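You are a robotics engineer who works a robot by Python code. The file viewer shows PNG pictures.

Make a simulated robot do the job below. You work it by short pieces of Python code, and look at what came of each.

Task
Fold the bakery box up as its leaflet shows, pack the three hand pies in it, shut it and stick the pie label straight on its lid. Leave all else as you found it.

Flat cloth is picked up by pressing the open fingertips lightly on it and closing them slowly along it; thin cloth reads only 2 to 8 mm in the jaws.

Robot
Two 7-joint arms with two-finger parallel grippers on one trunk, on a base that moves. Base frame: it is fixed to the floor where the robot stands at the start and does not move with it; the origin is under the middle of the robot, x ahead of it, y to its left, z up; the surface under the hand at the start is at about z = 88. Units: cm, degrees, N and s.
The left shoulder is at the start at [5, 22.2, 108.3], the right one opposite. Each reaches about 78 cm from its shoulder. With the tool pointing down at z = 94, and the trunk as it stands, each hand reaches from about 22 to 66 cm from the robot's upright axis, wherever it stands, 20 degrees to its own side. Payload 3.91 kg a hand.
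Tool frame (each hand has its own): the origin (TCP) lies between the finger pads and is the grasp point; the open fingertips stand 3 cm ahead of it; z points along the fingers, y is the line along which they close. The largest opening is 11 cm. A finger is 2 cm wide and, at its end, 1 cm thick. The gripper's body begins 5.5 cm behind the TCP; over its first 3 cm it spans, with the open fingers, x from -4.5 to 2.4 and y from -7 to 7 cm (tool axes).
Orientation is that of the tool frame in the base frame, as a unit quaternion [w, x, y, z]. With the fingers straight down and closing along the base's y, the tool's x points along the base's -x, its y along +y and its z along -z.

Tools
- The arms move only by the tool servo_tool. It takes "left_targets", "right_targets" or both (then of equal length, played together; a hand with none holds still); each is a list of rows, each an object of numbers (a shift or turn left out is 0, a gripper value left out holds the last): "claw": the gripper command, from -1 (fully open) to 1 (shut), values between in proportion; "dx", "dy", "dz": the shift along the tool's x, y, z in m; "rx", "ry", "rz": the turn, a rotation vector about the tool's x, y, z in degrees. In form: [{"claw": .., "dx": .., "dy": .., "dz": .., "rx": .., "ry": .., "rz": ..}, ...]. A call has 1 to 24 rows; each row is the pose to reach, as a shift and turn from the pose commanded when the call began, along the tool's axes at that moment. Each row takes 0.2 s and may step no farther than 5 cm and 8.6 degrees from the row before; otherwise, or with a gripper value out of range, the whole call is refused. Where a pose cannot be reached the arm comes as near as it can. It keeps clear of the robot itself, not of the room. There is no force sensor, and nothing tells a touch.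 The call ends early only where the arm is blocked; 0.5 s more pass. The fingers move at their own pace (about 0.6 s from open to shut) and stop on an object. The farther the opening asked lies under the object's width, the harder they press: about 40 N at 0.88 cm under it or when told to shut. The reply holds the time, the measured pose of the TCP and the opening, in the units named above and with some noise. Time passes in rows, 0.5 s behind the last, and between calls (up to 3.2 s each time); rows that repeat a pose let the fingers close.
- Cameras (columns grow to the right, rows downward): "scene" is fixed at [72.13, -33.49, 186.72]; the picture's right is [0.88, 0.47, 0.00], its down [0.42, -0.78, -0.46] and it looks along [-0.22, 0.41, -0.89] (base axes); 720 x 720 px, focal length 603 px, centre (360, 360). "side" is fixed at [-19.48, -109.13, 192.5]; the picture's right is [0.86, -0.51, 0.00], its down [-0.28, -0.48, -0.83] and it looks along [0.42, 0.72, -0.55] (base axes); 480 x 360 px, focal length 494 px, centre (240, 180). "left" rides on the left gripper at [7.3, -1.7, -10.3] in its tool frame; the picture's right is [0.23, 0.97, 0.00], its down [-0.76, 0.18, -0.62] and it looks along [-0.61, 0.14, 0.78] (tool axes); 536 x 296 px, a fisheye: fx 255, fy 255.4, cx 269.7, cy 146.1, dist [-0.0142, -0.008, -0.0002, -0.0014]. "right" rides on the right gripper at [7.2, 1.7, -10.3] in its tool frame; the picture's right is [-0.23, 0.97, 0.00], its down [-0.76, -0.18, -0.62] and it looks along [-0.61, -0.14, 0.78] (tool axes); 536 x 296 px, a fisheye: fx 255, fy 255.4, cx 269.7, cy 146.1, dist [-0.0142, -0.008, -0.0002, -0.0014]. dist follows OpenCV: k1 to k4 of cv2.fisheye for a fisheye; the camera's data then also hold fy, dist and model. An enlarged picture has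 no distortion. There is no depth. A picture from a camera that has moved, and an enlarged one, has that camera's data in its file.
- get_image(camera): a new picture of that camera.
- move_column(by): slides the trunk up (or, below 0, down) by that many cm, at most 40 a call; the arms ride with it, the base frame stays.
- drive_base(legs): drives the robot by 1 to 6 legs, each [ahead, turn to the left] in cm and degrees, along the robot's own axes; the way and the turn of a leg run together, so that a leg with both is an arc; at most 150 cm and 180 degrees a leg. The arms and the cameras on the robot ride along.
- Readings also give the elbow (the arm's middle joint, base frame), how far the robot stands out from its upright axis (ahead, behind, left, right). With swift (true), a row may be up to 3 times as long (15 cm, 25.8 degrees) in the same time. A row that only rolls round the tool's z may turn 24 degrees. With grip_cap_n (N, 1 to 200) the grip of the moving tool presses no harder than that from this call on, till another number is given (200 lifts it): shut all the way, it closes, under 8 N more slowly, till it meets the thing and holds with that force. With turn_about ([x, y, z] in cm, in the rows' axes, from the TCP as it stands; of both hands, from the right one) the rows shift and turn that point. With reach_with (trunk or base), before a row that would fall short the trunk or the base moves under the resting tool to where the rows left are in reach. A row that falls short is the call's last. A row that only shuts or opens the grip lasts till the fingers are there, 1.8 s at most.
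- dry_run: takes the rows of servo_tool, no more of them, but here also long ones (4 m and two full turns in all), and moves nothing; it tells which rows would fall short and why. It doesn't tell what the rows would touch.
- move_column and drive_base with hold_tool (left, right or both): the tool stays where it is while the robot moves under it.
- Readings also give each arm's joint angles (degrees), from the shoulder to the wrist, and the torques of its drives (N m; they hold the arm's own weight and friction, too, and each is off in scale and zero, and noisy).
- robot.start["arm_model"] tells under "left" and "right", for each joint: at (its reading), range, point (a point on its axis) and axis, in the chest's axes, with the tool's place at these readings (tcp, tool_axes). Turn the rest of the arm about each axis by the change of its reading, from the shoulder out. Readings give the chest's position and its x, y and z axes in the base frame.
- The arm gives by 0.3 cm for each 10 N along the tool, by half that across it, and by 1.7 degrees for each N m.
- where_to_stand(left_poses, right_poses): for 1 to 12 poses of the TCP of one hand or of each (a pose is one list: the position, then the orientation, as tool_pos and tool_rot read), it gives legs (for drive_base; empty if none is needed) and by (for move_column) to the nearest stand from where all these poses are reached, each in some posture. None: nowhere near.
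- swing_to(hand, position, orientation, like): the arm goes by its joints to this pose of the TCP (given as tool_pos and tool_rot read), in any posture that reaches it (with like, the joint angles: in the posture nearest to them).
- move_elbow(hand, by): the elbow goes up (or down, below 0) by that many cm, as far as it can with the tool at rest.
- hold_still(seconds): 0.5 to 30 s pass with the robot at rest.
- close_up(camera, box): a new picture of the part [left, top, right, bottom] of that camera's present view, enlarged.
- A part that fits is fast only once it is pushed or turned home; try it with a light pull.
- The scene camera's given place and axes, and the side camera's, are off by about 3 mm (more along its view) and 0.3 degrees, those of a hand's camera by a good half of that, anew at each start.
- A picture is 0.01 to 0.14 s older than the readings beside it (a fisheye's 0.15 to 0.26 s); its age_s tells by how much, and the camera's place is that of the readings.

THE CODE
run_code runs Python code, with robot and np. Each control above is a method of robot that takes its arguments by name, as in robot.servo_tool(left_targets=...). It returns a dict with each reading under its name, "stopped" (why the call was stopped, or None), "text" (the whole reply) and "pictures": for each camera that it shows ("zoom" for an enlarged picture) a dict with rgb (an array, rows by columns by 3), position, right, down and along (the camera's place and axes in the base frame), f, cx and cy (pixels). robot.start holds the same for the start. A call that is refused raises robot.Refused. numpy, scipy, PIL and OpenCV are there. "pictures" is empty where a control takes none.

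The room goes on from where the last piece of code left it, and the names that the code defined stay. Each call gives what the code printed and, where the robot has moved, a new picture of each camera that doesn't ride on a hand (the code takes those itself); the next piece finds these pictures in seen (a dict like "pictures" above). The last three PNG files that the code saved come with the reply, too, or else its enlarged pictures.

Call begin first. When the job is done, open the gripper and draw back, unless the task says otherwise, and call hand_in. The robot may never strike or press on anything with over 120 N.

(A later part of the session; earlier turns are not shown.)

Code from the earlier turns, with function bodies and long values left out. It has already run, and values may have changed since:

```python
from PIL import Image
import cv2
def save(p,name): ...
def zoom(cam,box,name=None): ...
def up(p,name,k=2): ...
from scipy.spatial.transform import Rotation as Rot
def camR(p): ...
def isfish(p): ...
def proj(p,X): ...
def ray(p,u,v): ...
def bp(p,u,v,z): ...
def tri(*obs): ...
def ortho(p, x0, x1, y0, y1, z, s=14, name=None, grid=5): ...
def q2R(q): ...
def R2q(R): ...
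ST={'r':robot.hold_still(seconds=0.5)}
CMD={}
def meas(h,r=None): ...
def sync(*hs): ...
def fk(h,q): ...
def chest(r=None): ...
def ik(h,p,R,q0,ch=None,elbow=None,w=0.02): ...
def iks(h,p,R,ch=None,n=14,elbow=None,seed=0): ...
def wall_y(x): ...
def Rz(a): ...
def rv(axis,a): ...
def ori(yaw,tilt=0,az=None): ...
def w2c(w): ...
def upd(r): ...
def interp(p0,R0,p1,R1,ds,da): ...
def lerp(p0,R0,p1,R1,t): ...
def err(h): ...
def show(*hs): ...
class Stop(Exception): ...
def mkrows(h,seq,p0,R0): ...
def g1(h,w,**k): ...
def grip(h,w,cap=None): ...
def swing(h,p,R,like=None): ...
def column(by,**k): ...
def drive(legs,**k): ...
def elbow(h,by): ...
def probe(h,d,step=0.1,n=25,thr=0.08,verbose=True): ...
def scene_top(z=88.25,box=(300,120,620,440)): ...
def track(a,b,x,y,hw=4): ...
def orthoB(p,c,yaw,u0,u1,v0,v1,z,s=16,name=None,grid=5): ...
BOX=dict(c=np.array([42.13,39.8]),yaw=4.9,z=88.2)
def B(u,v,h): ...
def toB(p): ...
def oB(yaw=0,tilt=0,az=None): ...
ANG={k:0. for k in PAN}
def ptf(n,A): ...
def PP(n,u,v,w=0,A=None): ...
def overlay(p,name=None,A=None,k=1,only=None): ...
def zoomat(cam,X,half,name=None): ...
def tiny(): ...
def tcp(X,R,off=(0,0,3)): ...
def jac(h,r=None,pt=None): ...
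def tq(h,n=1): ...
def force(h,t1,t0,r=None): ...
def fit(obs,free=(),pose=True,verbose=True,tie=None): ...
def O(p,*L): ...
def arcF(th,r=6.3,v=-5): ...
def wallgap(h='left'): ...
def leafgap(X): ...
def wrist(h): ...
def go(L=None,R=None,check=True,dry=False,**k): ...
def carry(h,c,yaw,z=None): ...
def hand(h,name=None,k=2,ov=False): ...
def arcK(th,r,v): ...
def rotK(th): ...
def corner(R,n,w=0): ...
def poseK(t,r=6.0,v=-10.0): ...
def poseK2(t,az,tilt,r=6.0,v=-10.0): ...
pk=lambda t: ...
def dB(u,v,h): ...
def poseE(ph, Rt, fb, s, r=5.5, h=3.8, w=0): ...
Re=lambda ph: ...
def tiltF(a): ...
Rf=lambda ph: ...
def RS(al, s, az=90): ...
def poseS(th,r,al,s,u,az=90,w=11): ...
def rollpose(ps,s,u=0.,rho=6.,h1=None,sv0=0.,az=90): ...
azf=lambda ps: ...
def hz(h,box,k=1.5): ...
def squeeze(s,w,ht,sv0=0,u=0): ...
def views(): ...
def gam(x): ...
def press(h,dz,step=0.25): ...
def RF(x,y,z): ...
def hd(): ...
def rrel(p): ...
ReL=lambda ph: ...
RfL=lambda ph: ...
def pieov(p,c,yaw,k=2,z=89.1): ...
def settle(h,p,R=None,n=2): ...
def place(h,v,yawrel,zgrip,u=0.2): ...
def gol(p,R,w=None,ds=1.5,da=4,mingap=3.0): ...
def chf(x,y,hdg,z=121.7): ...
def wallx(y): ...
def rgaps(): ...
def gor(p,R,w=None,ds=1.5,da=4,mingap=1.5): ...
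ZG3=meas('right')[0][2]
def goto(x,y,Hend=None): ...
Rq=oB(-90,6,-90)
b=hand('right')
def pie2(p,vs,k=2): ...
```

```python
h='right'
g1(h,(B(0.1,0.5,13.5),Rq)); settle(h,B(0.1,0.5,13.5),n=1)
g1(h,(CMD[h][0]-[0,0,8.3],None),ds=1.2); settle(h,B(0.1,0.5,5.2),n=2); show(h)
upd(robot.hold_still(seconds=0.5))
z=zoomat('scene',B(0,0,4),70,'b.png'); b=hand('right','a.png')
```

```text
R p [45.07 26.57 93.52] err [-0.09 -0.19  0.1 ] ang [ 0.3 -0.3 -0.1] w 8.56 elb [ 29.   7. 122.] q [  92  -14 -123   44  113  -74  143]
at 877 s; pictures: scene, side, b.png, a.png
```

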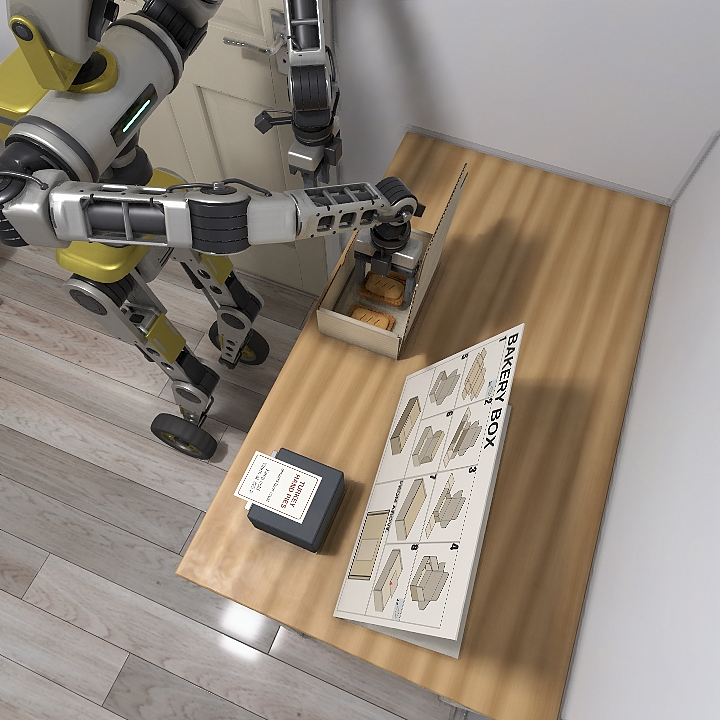

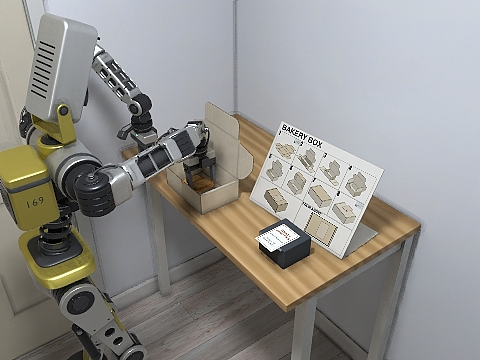

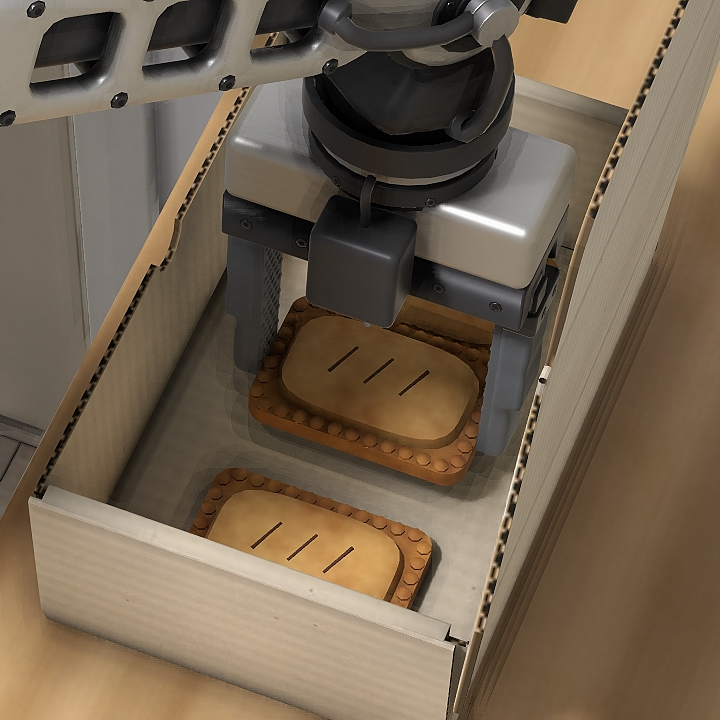

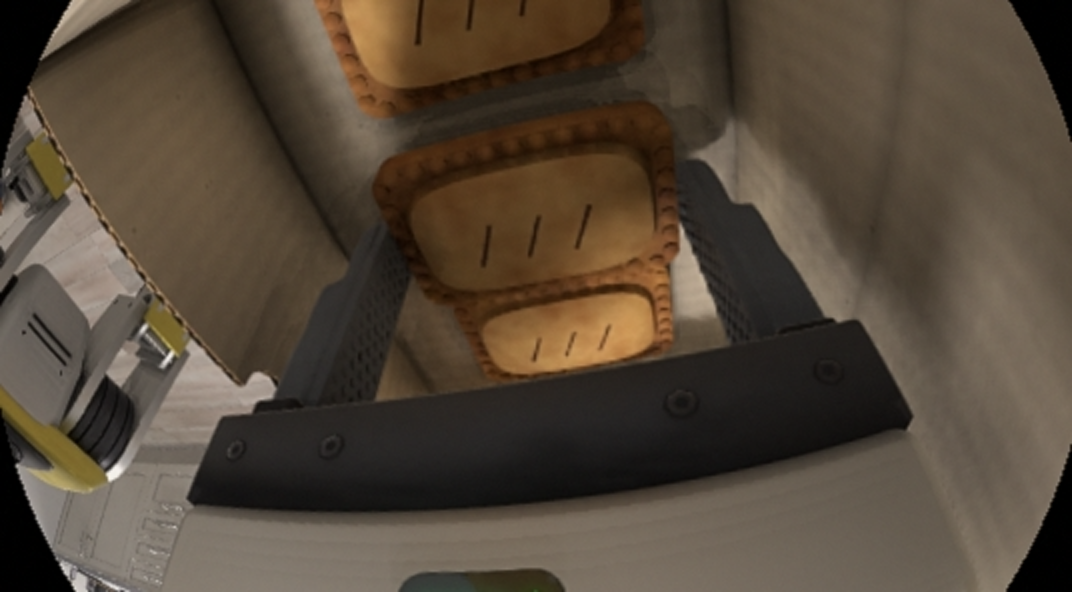

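```python
g1(h,(CMD[h][0]-[0,0,meas(h)[0][2]-(ZG3+0.27)],None),ds=0.3); show(h)
g1(h,(None,None,9.7),cap=20); upd(robot.hold_still(seconds=0.6)); show(h)
g1(h,(CMD[h][0]+[0,0,3],None),ds=0.7); g1(h,(CMD[h][0]+[0,0,8],None),ds=1.5)
g1(h,[(B(-4,0,16),None,6),(B(-12,-12,19),oB(-30,0),4)],ds=2); show()
z=zoomat('scene',B(0,0,10),110,'b.png'); z2=zoomat('side',B(0,0,14),70,'c.png')
```

```text
R p [45.19 26.67 91.63] err [ 0.03 -0.09  0.16] ang [ 0.2 -0.3 -0.1] w 8.56 elb [ 28.   7. 120.] q [  88  -14 -119   41  107  -75  143]
R p [45.26 26.63 91.53] err [ 0.1  -0.13  0.06] ang [-0.1  0.2 -0.3] w 9.74 elb [ 28.   7. 119.] q [  87  -14 -119   40  107  -75  142]
L p [ 27.69  33.17 105.1 ] err [ 0.01 -0.03  0.  ] ang [-0.1 -0.  -0. ] w 4.06 elb [ 14.  51. 143.] q [ 142   20 -145  123  128  -47   62]
R p [ 34.4   12.92 107.32] err [0.15 0.05 0.12] ang [ 0.4 -0.2 -0.1] w 4.03 elb [ 28. -15. 131.] q [ 111   29 -105  107  106  -80  105]
at 886 s; pictures: scene, side, b.png, c.png
```

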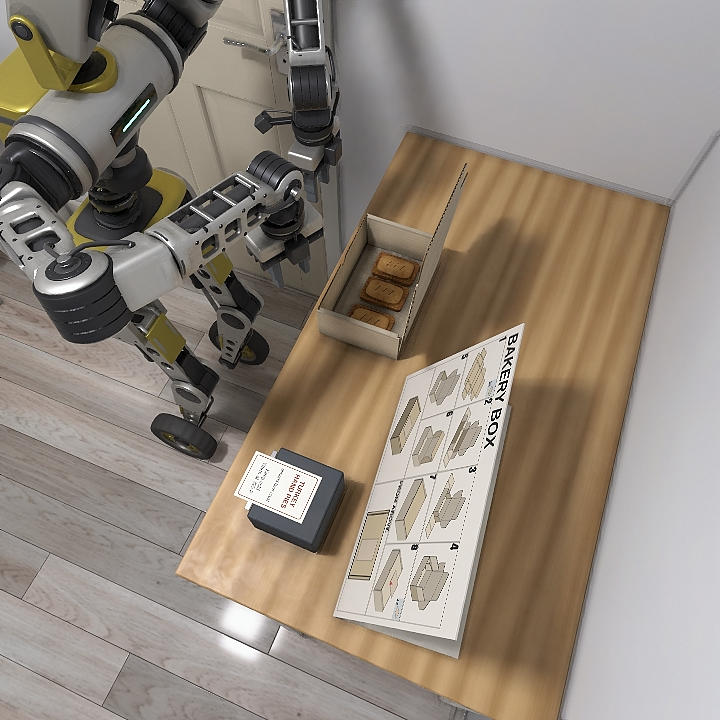

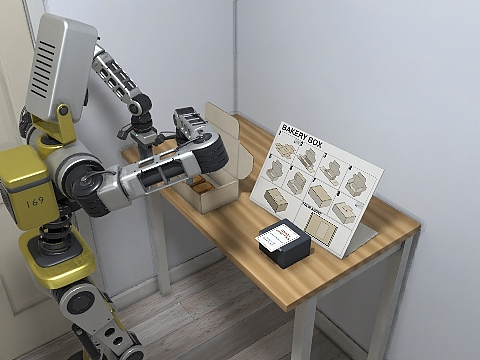

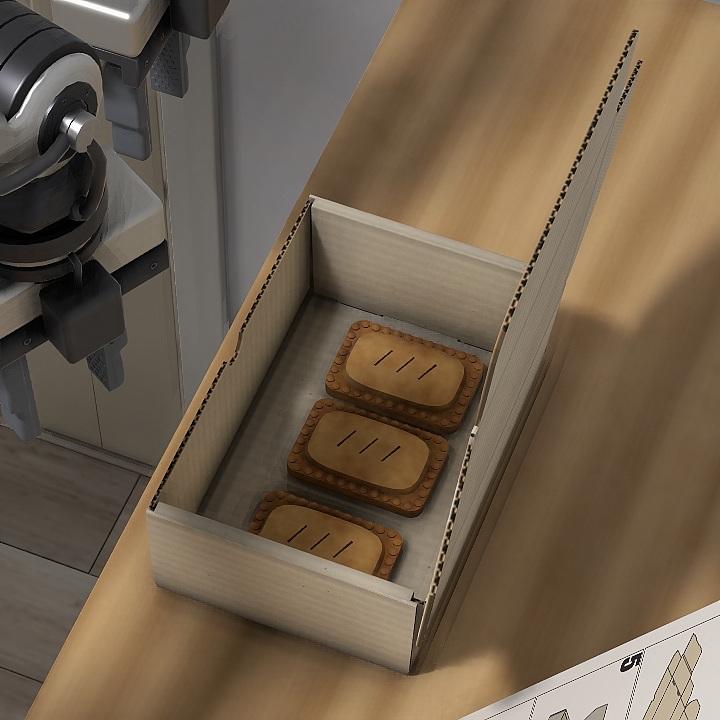

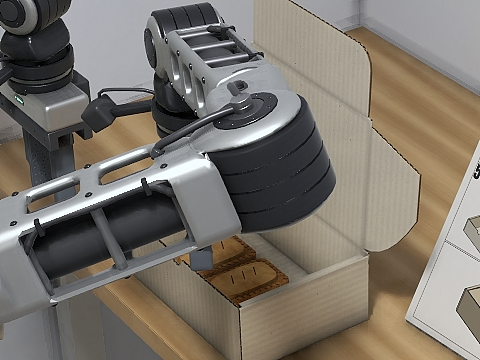

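```python
g1('right',(RF(36,-26,112),oB(20,10)),ds=2)
drive([[8,0]]); show()
z=zoomat('scene',B(5,0,14),120); overlay(z,'b.png',only=['base','F','K','lid','T','WL','WR','SR','SL'])
z2=zoomat('side',B(4,0,15),62); overlay(z2,'c.png',k=2,only=['base','F','K','lid','T','WL','WR','SR','SL'])
```

```text
None [1.93, 17.41, 5.6] [40.0, 29.3, 38.2, 56.1]
L p [ 35.78  33.98 104.8 ] err [0. 0. 0.] ang [0. 0. 0.] w 4.06 elb [ 22.  51. 143.] q [ 142   20 -145  123  127  -46   63]
R p [ 40.53  -4.94 111.93] err [0. 0. 0.] ang [0. 0. 0.] w 4.03 elb [ 22. -30. 127.] q [ 118   71 -102  126  101  -89   35]
at 889 s; pictures: scene, side, b.png, c.png
```

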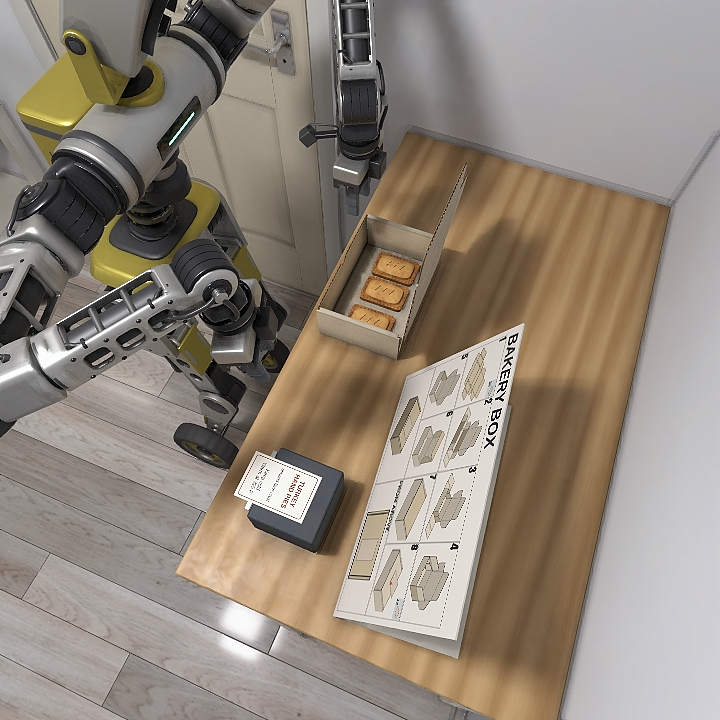

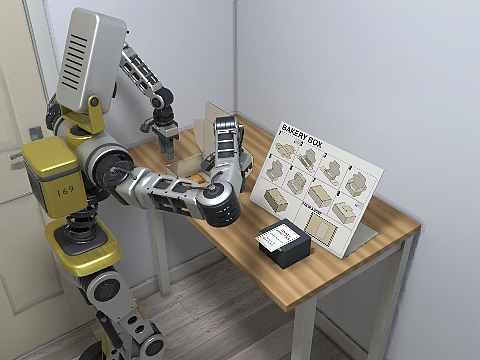

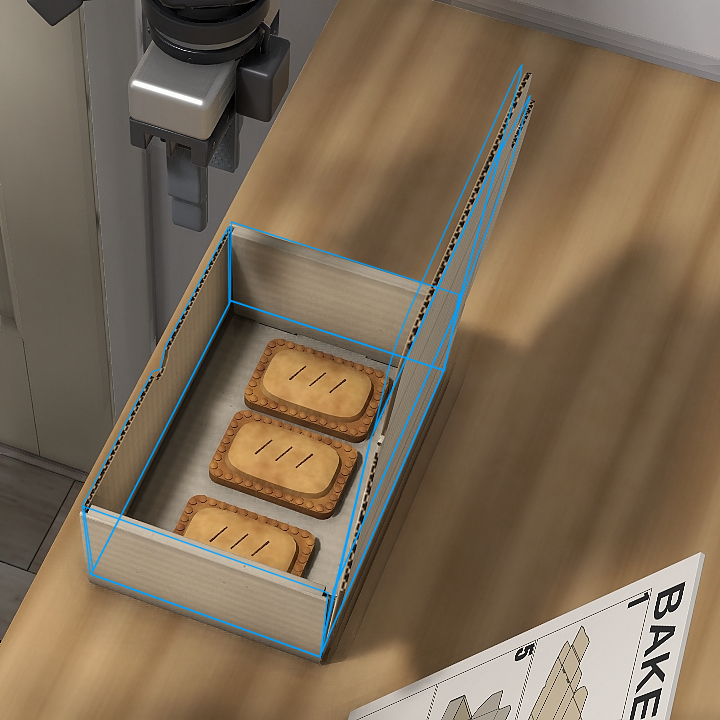

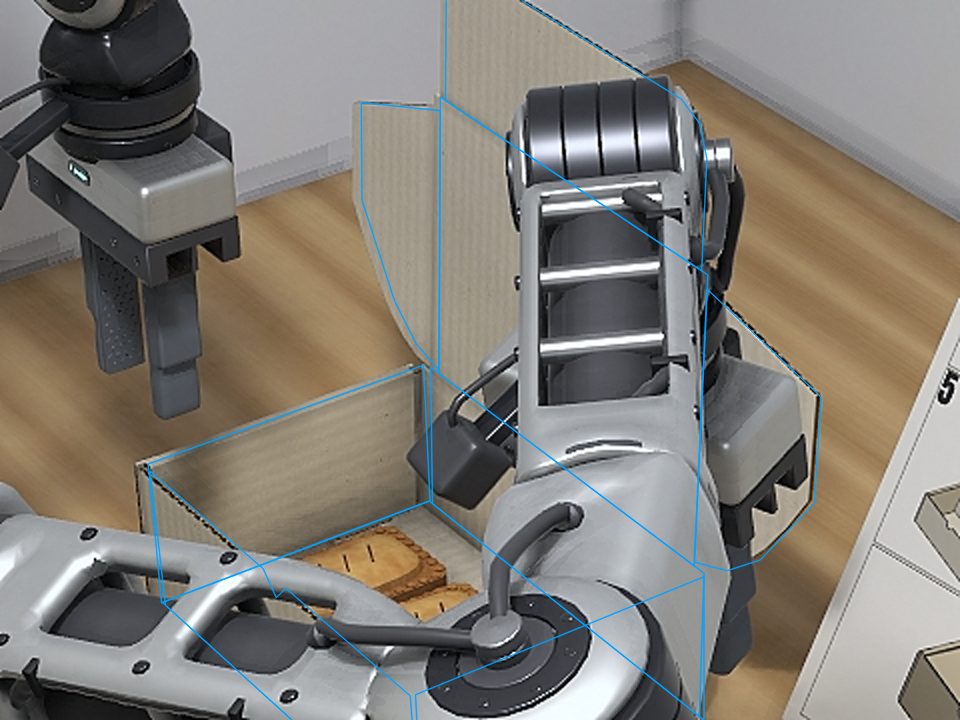

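```python
ANG['lid']=-2.0
def wingpose(n,th,back=0,tau=40,r=5.0,uu=26.0):
    A=dict(ANG); A[n]=th; s=1 if n=='WL' else -1
    P=PP(n,uu,s*(10.65+r),A=A); rad=PP(n,uu,s*(11.65+r),A=A)-P; ax=PP(n,uu+1,s*(10.65+r),A=A)-P
    z=-(np.sin(np.radians(tau))*rad+np.cos(np.radians(tau))*ax); x=np.cos(np.radians(tau))*rad-np.sin(np.radians(tau))*ax
    R=np.array([x,np.cross(z,x),z]).T
    return P-back*z,R
th0=ANG['WR']
q=ST['r']['right_joint angles']
for th,bk in [(th0,8),(th0,0),(30,0),(60,0),(90,0),(122,0),(85,8)]:
    p_,R_=wingpose('WR',th,bk); q,e,E=ik('right',p_,R_,q); print(th,bk,toB(p_).round(1),q.round(0),round(e,2),E.round(0),round(leafgap(p_+R_@[9,1.7,-10.3]),1),round(leafgap(p_-19*R_[:,2]),1))
p_,R_=wingpose('WR',th0,8)
g1('right',[(p_+[-8,0,3],R_),(p_,R_)],dry=True)
```

```text
-8.732656078713523 8 [ 10.7 -20.7  24.3] [ 90.  36. -78.  59. 124. -91. -70.] 0.0 [ 36. -17. 122.] 14.2 18.6
-8.732656078713523 0 [  9.5 -15.6  18.2] [ 84.  34. -80.  67. 121. -81. -67.] 0.0 [ 36. -16. 119.] 11.8 15.8
30 0 [  6.2 -15.   18.4] [ 83.  49. -81. 102.  95. -57.  -8.] 0.0 [ 32. -23. 119.] 22.1 25.6
60 0 [  4.4 -13.2  18.6] [ 83.  44. -80. 117.  64. -68.  45.] 0.0 [ 33. -21. 119.] 27.0 30.7
90 0 [  3.7 -10.7  18.6] [ 85.  29. -83. 115.  52. -92.  83.] 0.0 [ 37. -14. 119.] 28.7 32.6
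122 0 [ 4.5 -8.  18.6] [  85.   11.  -84.   97.   52. -112.  108.] 0.0 [ 39.  -5. 119.] 29.0 32.4
85 8 [ -1.  -11.5  25.1] [  88.   32.  -73.  125.   61. -100.   80.] 0.0 [ 37. -16. 121.] 35.7 39.7
dry: every row is in reach
at 889 s; pictures: scene, side
```

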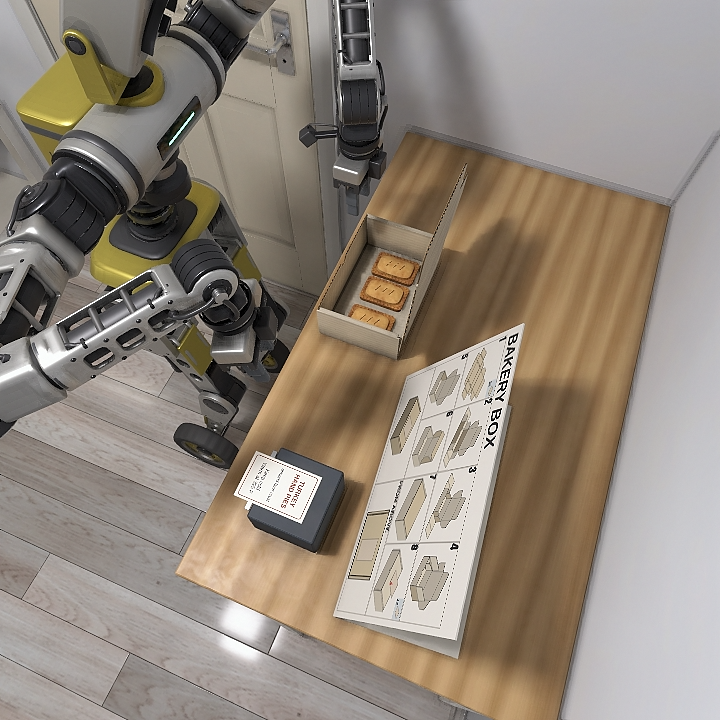

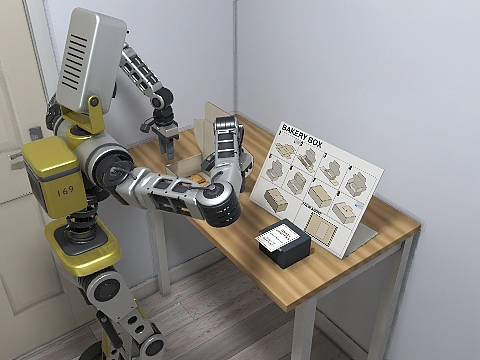

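```python
gol(B(-6,19,16),oB(0)); show('left'); print(wallgap())
TAU=35
p_,R_=wingpose('WR',th0,7,TAU)
g1('right',[(p_+[-9,-1,3],R_,4),(p_,R_)],ds=2); settle('right',p_,n=1); show('right')
upd(robot.hold_still(seconds=0.5))
b=hand('right'); overlay(b,'a.png',k=2,only=['K','lid','T','WR','SR'])
z=zoomat('scene',B(8,-12,18),70); overlay(z,'b.png',only=['lid','T','WR'])
```

```text
L p [ 36.46  38.98 104.59] err [-0.   -0.17  0.09] ang [ 0.1  0.  -0.1] w 4.06 elb [ 21.  59. 138.] q [ 136   37 -141  123  114  -58   62]
Traceback (most recent call last):
  File "code128", line 1, in <module>
    gol(B(-6,19,16),oB(0)); show('left'); print(wallgap())
    ~~~^^^^^^^^^^^^^^^^^^^
  File "code94", line 8, in gol
    if g1_+min(0,g1_-g0)<mingap and g1_<g0: show('left'); raise Stop('elbow near wall %.1f'%g1_)
                                                          ^^^^^^^^^^^^^^^^^^^^^^^^^^^^^^^^^^^^^^
Stop: elbow near wall 4.5
at 891 s; pictures: scene, side
```

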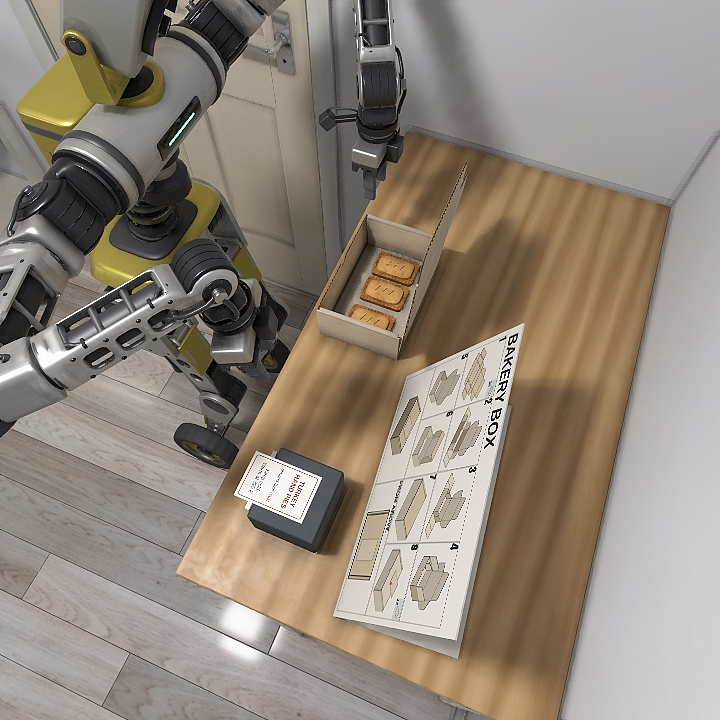

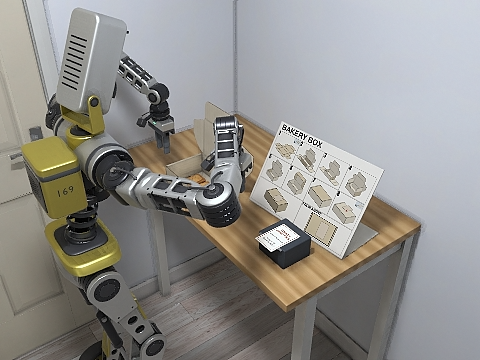

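```python
elbow('left',6); sync('left'); print(wallgap())
TAU=35
p_,R_=wingpose('WR',th0,7,TAU)
g1('right',[(p_+[-9,-1,3],R_,4),(p_,R_)],ds=2); settle('right',p_,n=1); show('right')
upd(robot.hold_still(seconds=0.5))
b=hand('right'); overlay(b,'a.png',k=2,only=['K','lid','T','WR','SR'])
z=zoomat('scene',B(8,-12,18),70); overlay(z,'b.png',only=['lid','T','WR'])
```

```text
None
L p [ 36.46  38.96 104.61] err [-0.   -0.19  0.11] ang [0.2 0.  0.1] w 4.06 elb [ 21.  57. 140.] q [ 139   33 -145  123  118  -54   60]
6.087000000000003
R p [ 57.44   7.57 112.13] err [ 0.08 -0.01  0.04] ang [-0.1 -0.1  0. ] w 4.03 elb [ 36. -17. 125.] q [ 96  34 -90  61 128 -87 -70]
at 897 s; pictures: scene, side, a.png, b.png
```

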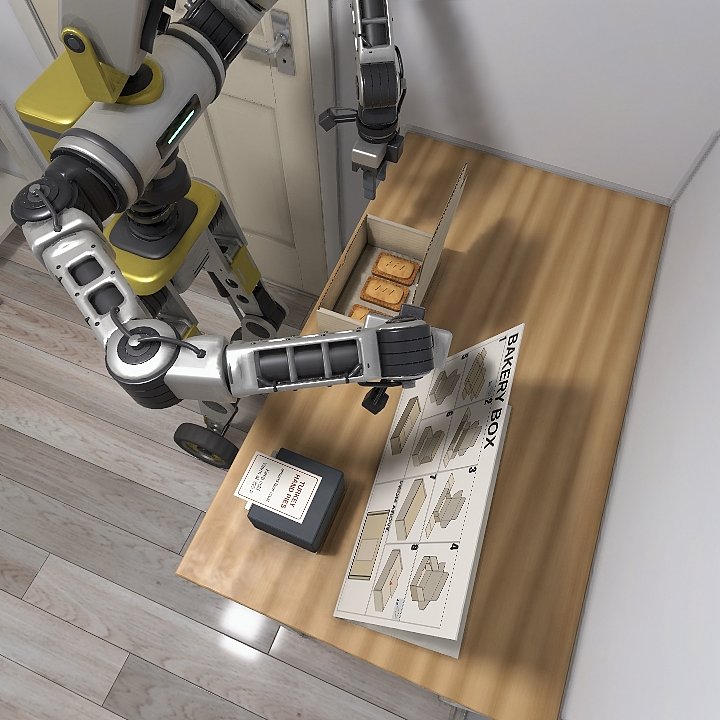

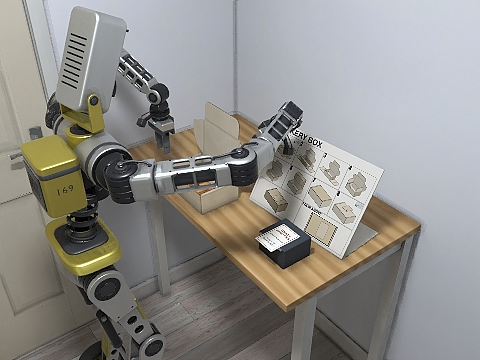

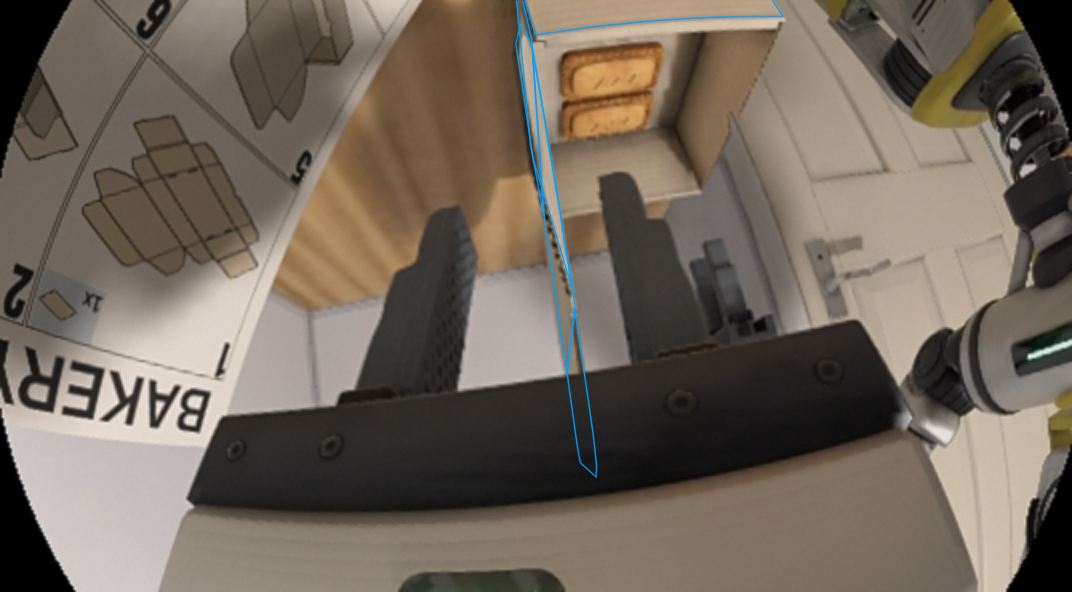

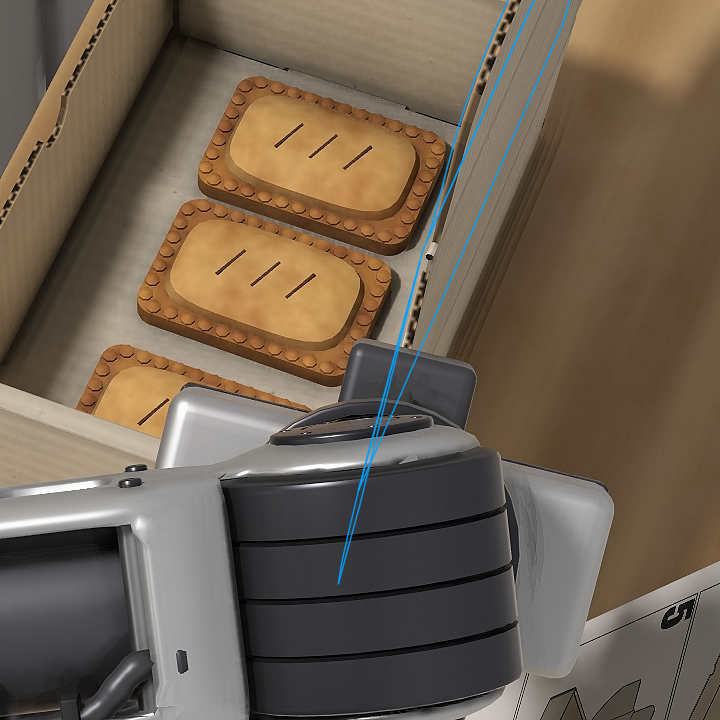

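```python
p_,R_=wingpose('WR',th0,0,TAU)
g1('right',(p_,R_),ds=1.2); settle('right',p_,n=1)
grip('right',0,cap=15); upd(robot.hold_still(seconds=0.6)); show('right')
def wingarc(h,n,a,b,step=4):
    N=int(np.ceil(abs(b-a)/step)); g1(h,[wingpose(n,a+(b-a)*(k+1)/N,0,TAU) for k in range(N)],ds=1.5,da=4.5); ANG[n]=b
wingarc('right','WR',th0,60); show('right')
upd(robot.hold_still(seconds=0.5))
b=hand('right'); overlay(b,'a.png',k=2,only=['K','lid','T','WR','SR'])
z=zoomat('scene',B(5,0,14),120); overlay(z,'b.png',only=['base','F','K','lid','T','WL','WR','SR','SL'])
```

```text
R p [ 55.86  11.27 106.42] err [-0.    0.03  0.2 ] ang [-0.1 -0.3 -0.1] w 0.27 elb [ 37. -16. 122.] q [ 90  34 -90  69 124 -78 -66]
R p [ 50.52  13.38 106.96] err [-0.15  0.03  0.19] ang [-0.1 -0.5  0.2] w 0.27 elb [ 33. -20. 129.] q [ 111   40 -111  114   78  -53   50]
at 907 s; pictures: scene, side, a.png, b.png
```

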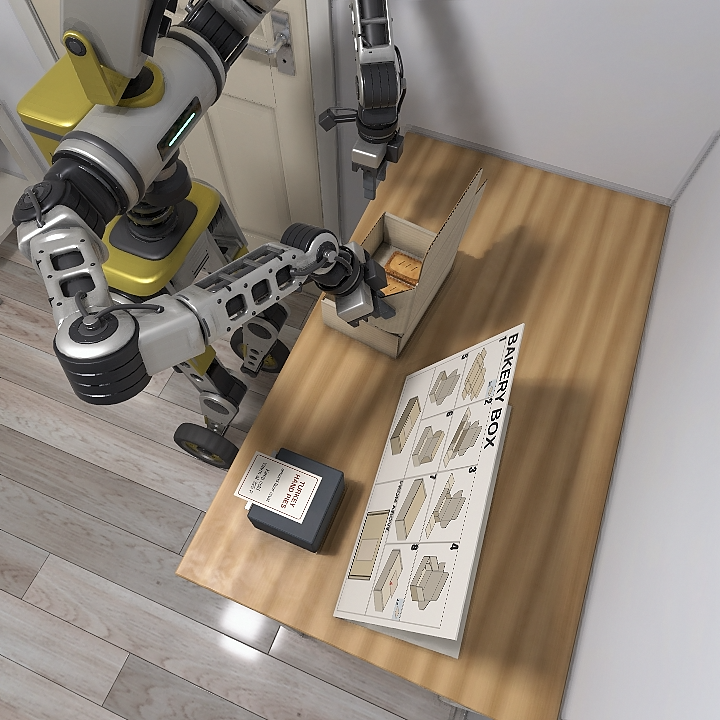

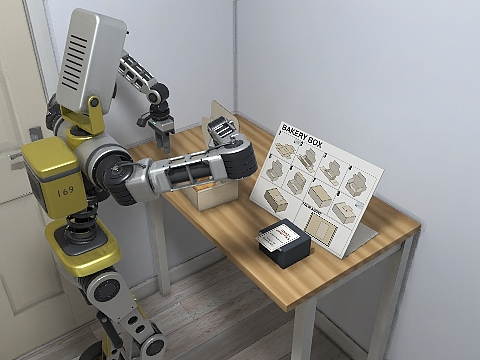

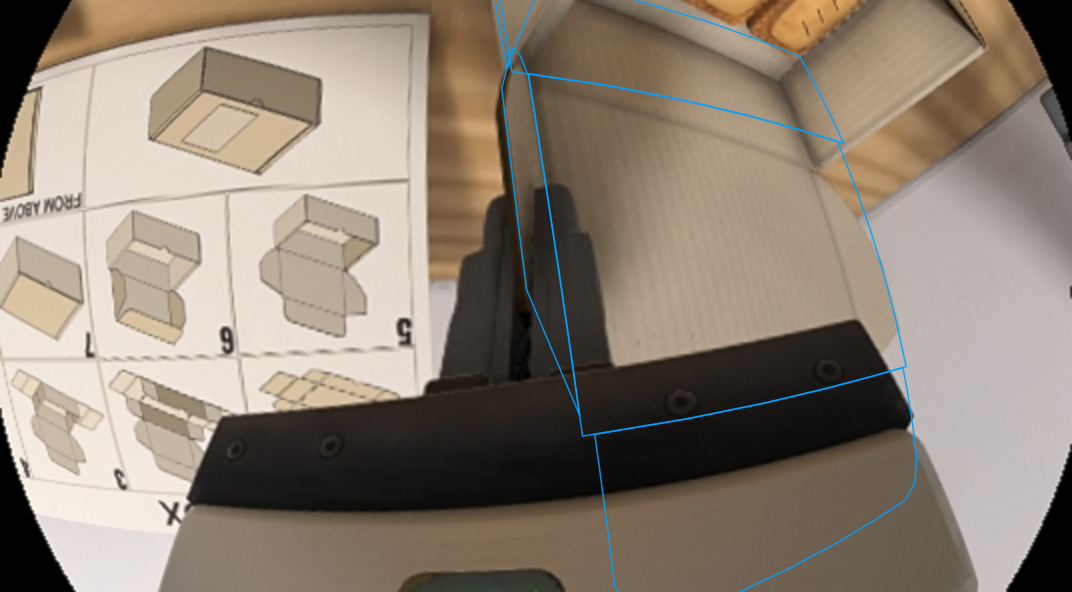

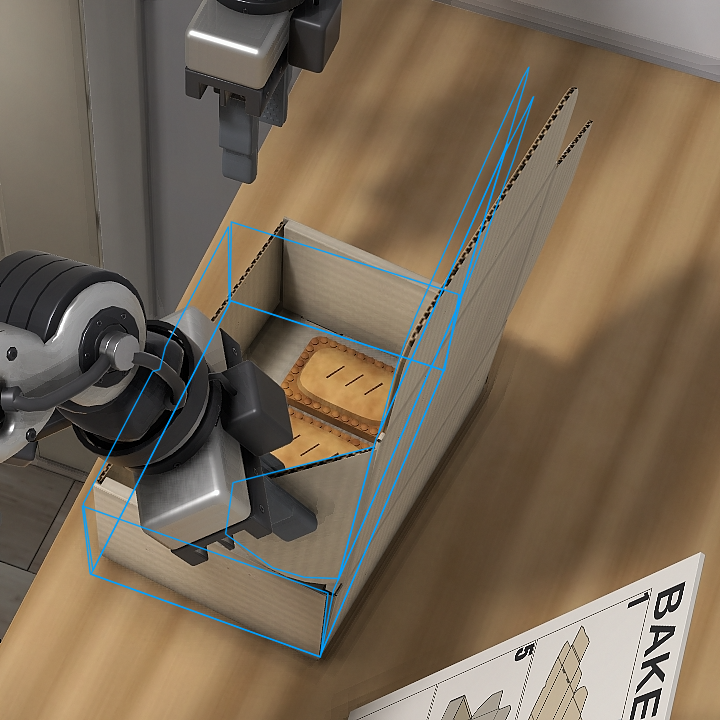

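```python
fit(O(z,('SL',-7.75,19.65,286,217),('SR',-7.75,-19.65,97,479),('base',7.7,-11.7,322,652),('SR',7.75,-19.65,334,596)))
a=hand('left'); overlay(a,'a.png',k=2,only=['base','F','K','SL','PL','IL','lid'])
overlay(b,'c.png',k=2,only=['K','lid','T','WR','SR','SL'])
overlay(z,'b.png',only=['base','F','K','lid','T','WL','SR','SL'])
```

```text
c [46.49 27.13] yaw -1.2 {} res [1. 3. 4. 5.]
at 907 s; pictures: a.png, c.png, b.png
```

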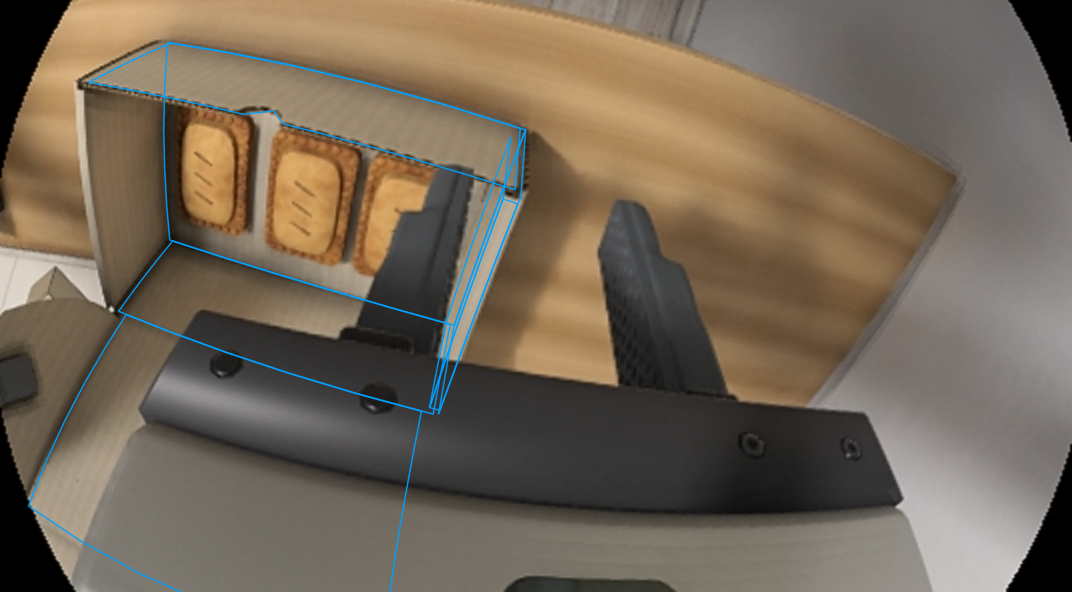

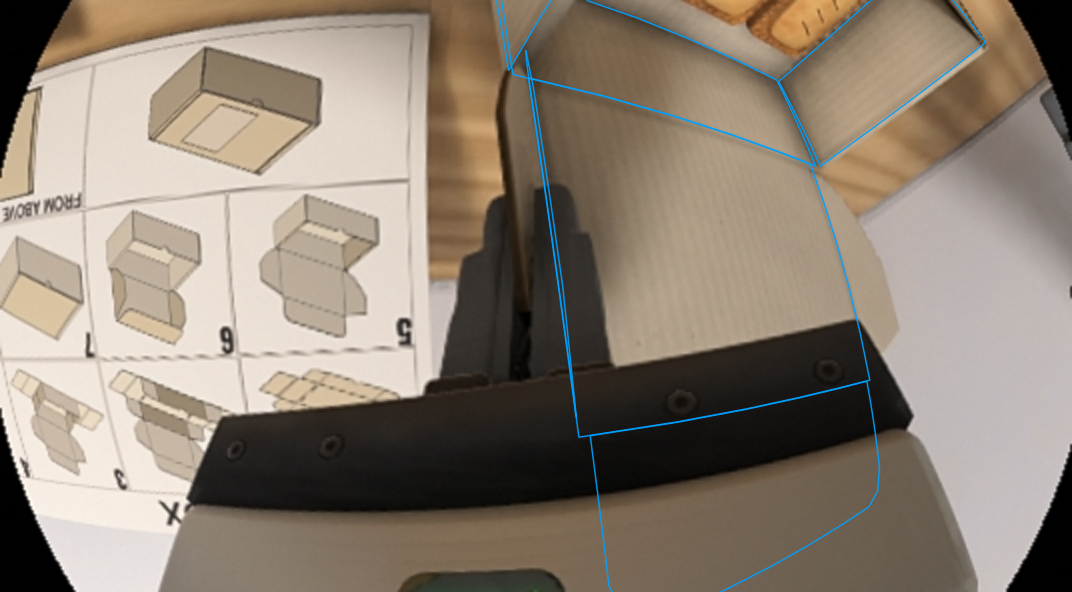

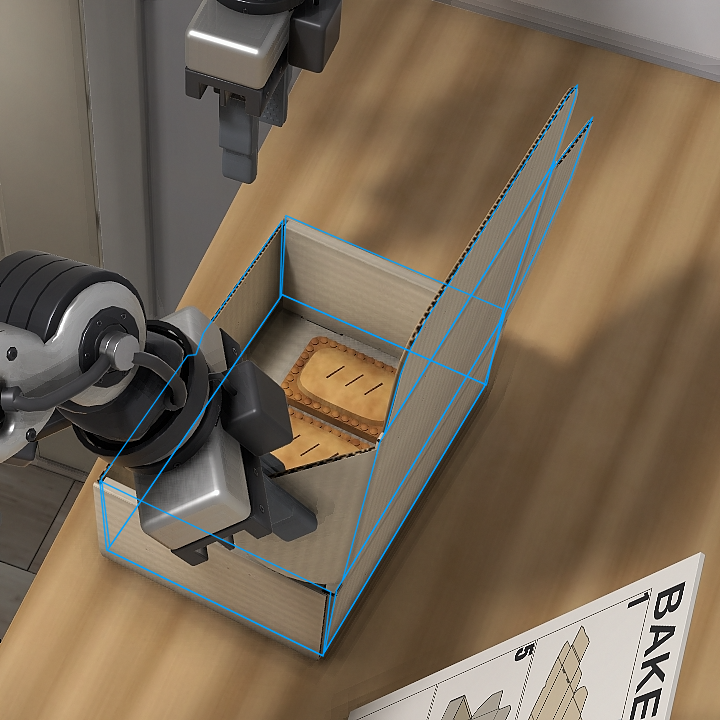

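```python
ANG['WR']=53.1
gol(B(-1,11.4,13.5),oB(0),w=3.5); settle('left',B(-1,11.4,13.5),n=1); show('left'); print(wallgap())
gol(CMD['left'][0]-[0,0,5],None); show('left'); print(wallgap())
upd(robot.hold_still(seconds=0.5))
a=hand('left'); overlay(a,'a.png',k=2,only=['base','F','K','SL','PL','IL','lid'])
```

```text
L p [ 45.61  38.51 101.6 ] err [-0.12  0.09  0.11] ang [-0.3  0.1 -0.1] w 3.54 elb [ 27.  57. 132.] q [ 116   33 -127  100  110  -66   48]
6.900999999999989
L p [45.76 38.54 96.7 ] err [0.03 0.12 0.21] ang [-0.1  0.1 -0.2] w 3.54 elb [ 28.  58. 128.] q [ 108   34 -126   98  103  -63   50]
6.407999999999994
at 914 s; pictures: scene, side, a.png
```

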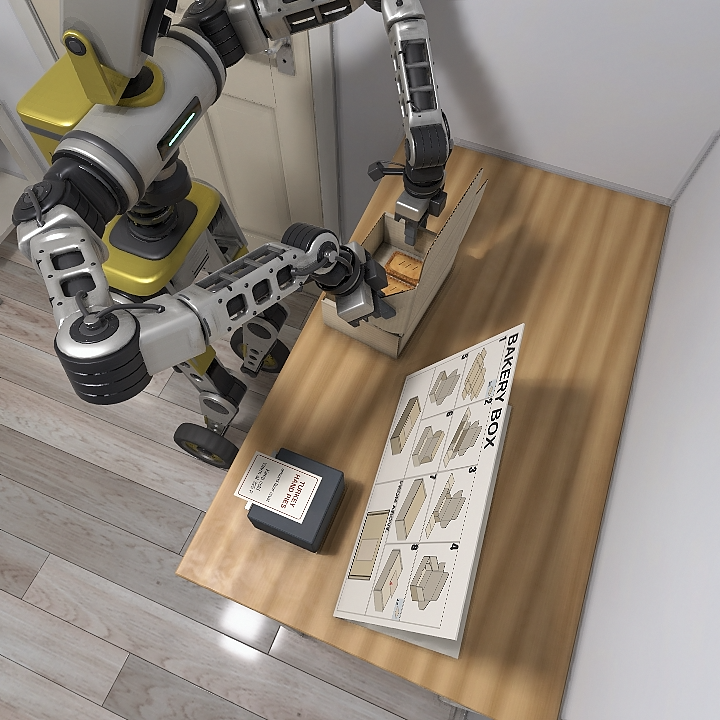

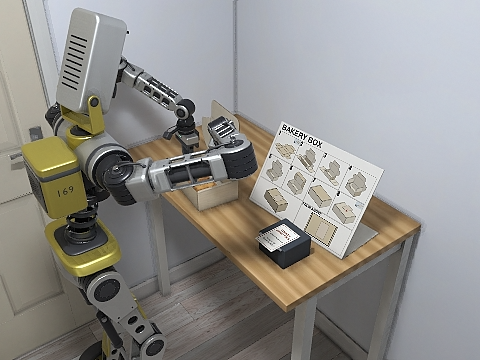

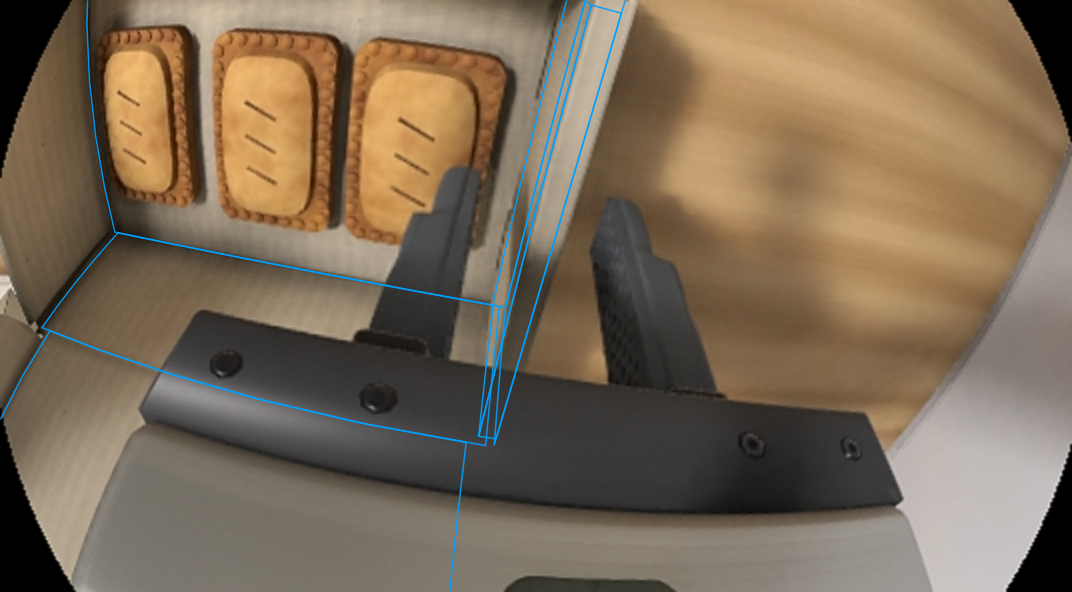

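```python
grip('left',0,cap=12); upd(robot.hold_still(seconds=0.8)); show()
p_,R_=wingpose('WR',53.1,0,TAU); print(p_-CMD['right'][0], np.degrees(Rot.from_matrix(R_@CMD['right'][1].T).as_rotvec()))
def turnabout(h,P,ax,ang,step=4,**k):
    p0,R0=CMD[h]; N=int(np.ceil(abs(ang)/step)); ax=np.asarray(ax)/np.linalg.norm(ax)
    g1(h,[(P+rv(ax,ang*(i+1)/N)@(p0-P),rv(ax,ang*(i+1)/N)@R0) for i in range(N)],ds=1.5,da=step+0.5,**k)
def wingturn(h,n,to,step=4):
    s=1 if n=='WL' else -1; P=PP('lid',26,s*10.65); ax=(PP('lid',27,s*10.65)-P)*s
    turnabout(h,P,ax,to-ANG[n],step); ANG[n]=to
wingturn('right','WR',90); show()
upd(robot.hold_still(seconds=0.5))
a=hand('left'); overlay(a,'a.png',k=2,only=['K','SR','lid','WR'])
b=hand('right'); overlay(b,'c.png',k=2,only=['K','lid','T','WR','SR','SL'])
z=zoomat('scene',B(5,-6,12),70); overlay(z,'b.png',only=['lid','WR','SR'])
```

```text
L p [45.77 38.57 96.72] err [0.04 0.15 0.23] ang [-0.2  0.1 -0.1] w 0.92 elb [ 28.  58. 129.] q [ 108   34 -126   98  103  -63   50]
R p [ 50.7   13.28 106.91] err [ 0.03 -0.07  0.14] ang [ 0.  -0.2  0.1] w 0.27 elb [ 33. -20. 129.] q [ 110   40 -111  113   78  -53   50]
[ 0.24  0.03 -0.02] [ 0.48  0.02 -0.06]
L p [45.71 38.68 96.79] err [-0.02  0.26  0.3 ] ang [-0.1  0.1 -0. ] w 0.92 elb [ 28.  58. 129.] q [ 108   34 -126   98  103  -63   50]
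R p [ 49.71  16.42 106.95] err [-0.05 -0.1   0.11] ang [-0.  -0.4 -0.3] w 0.27 elb [ 36. -11. 132.] q [ 112   21 -111  109   74  -74   98]
at 919 s; pictures: scene, side, a.png, c.png, b.png
```

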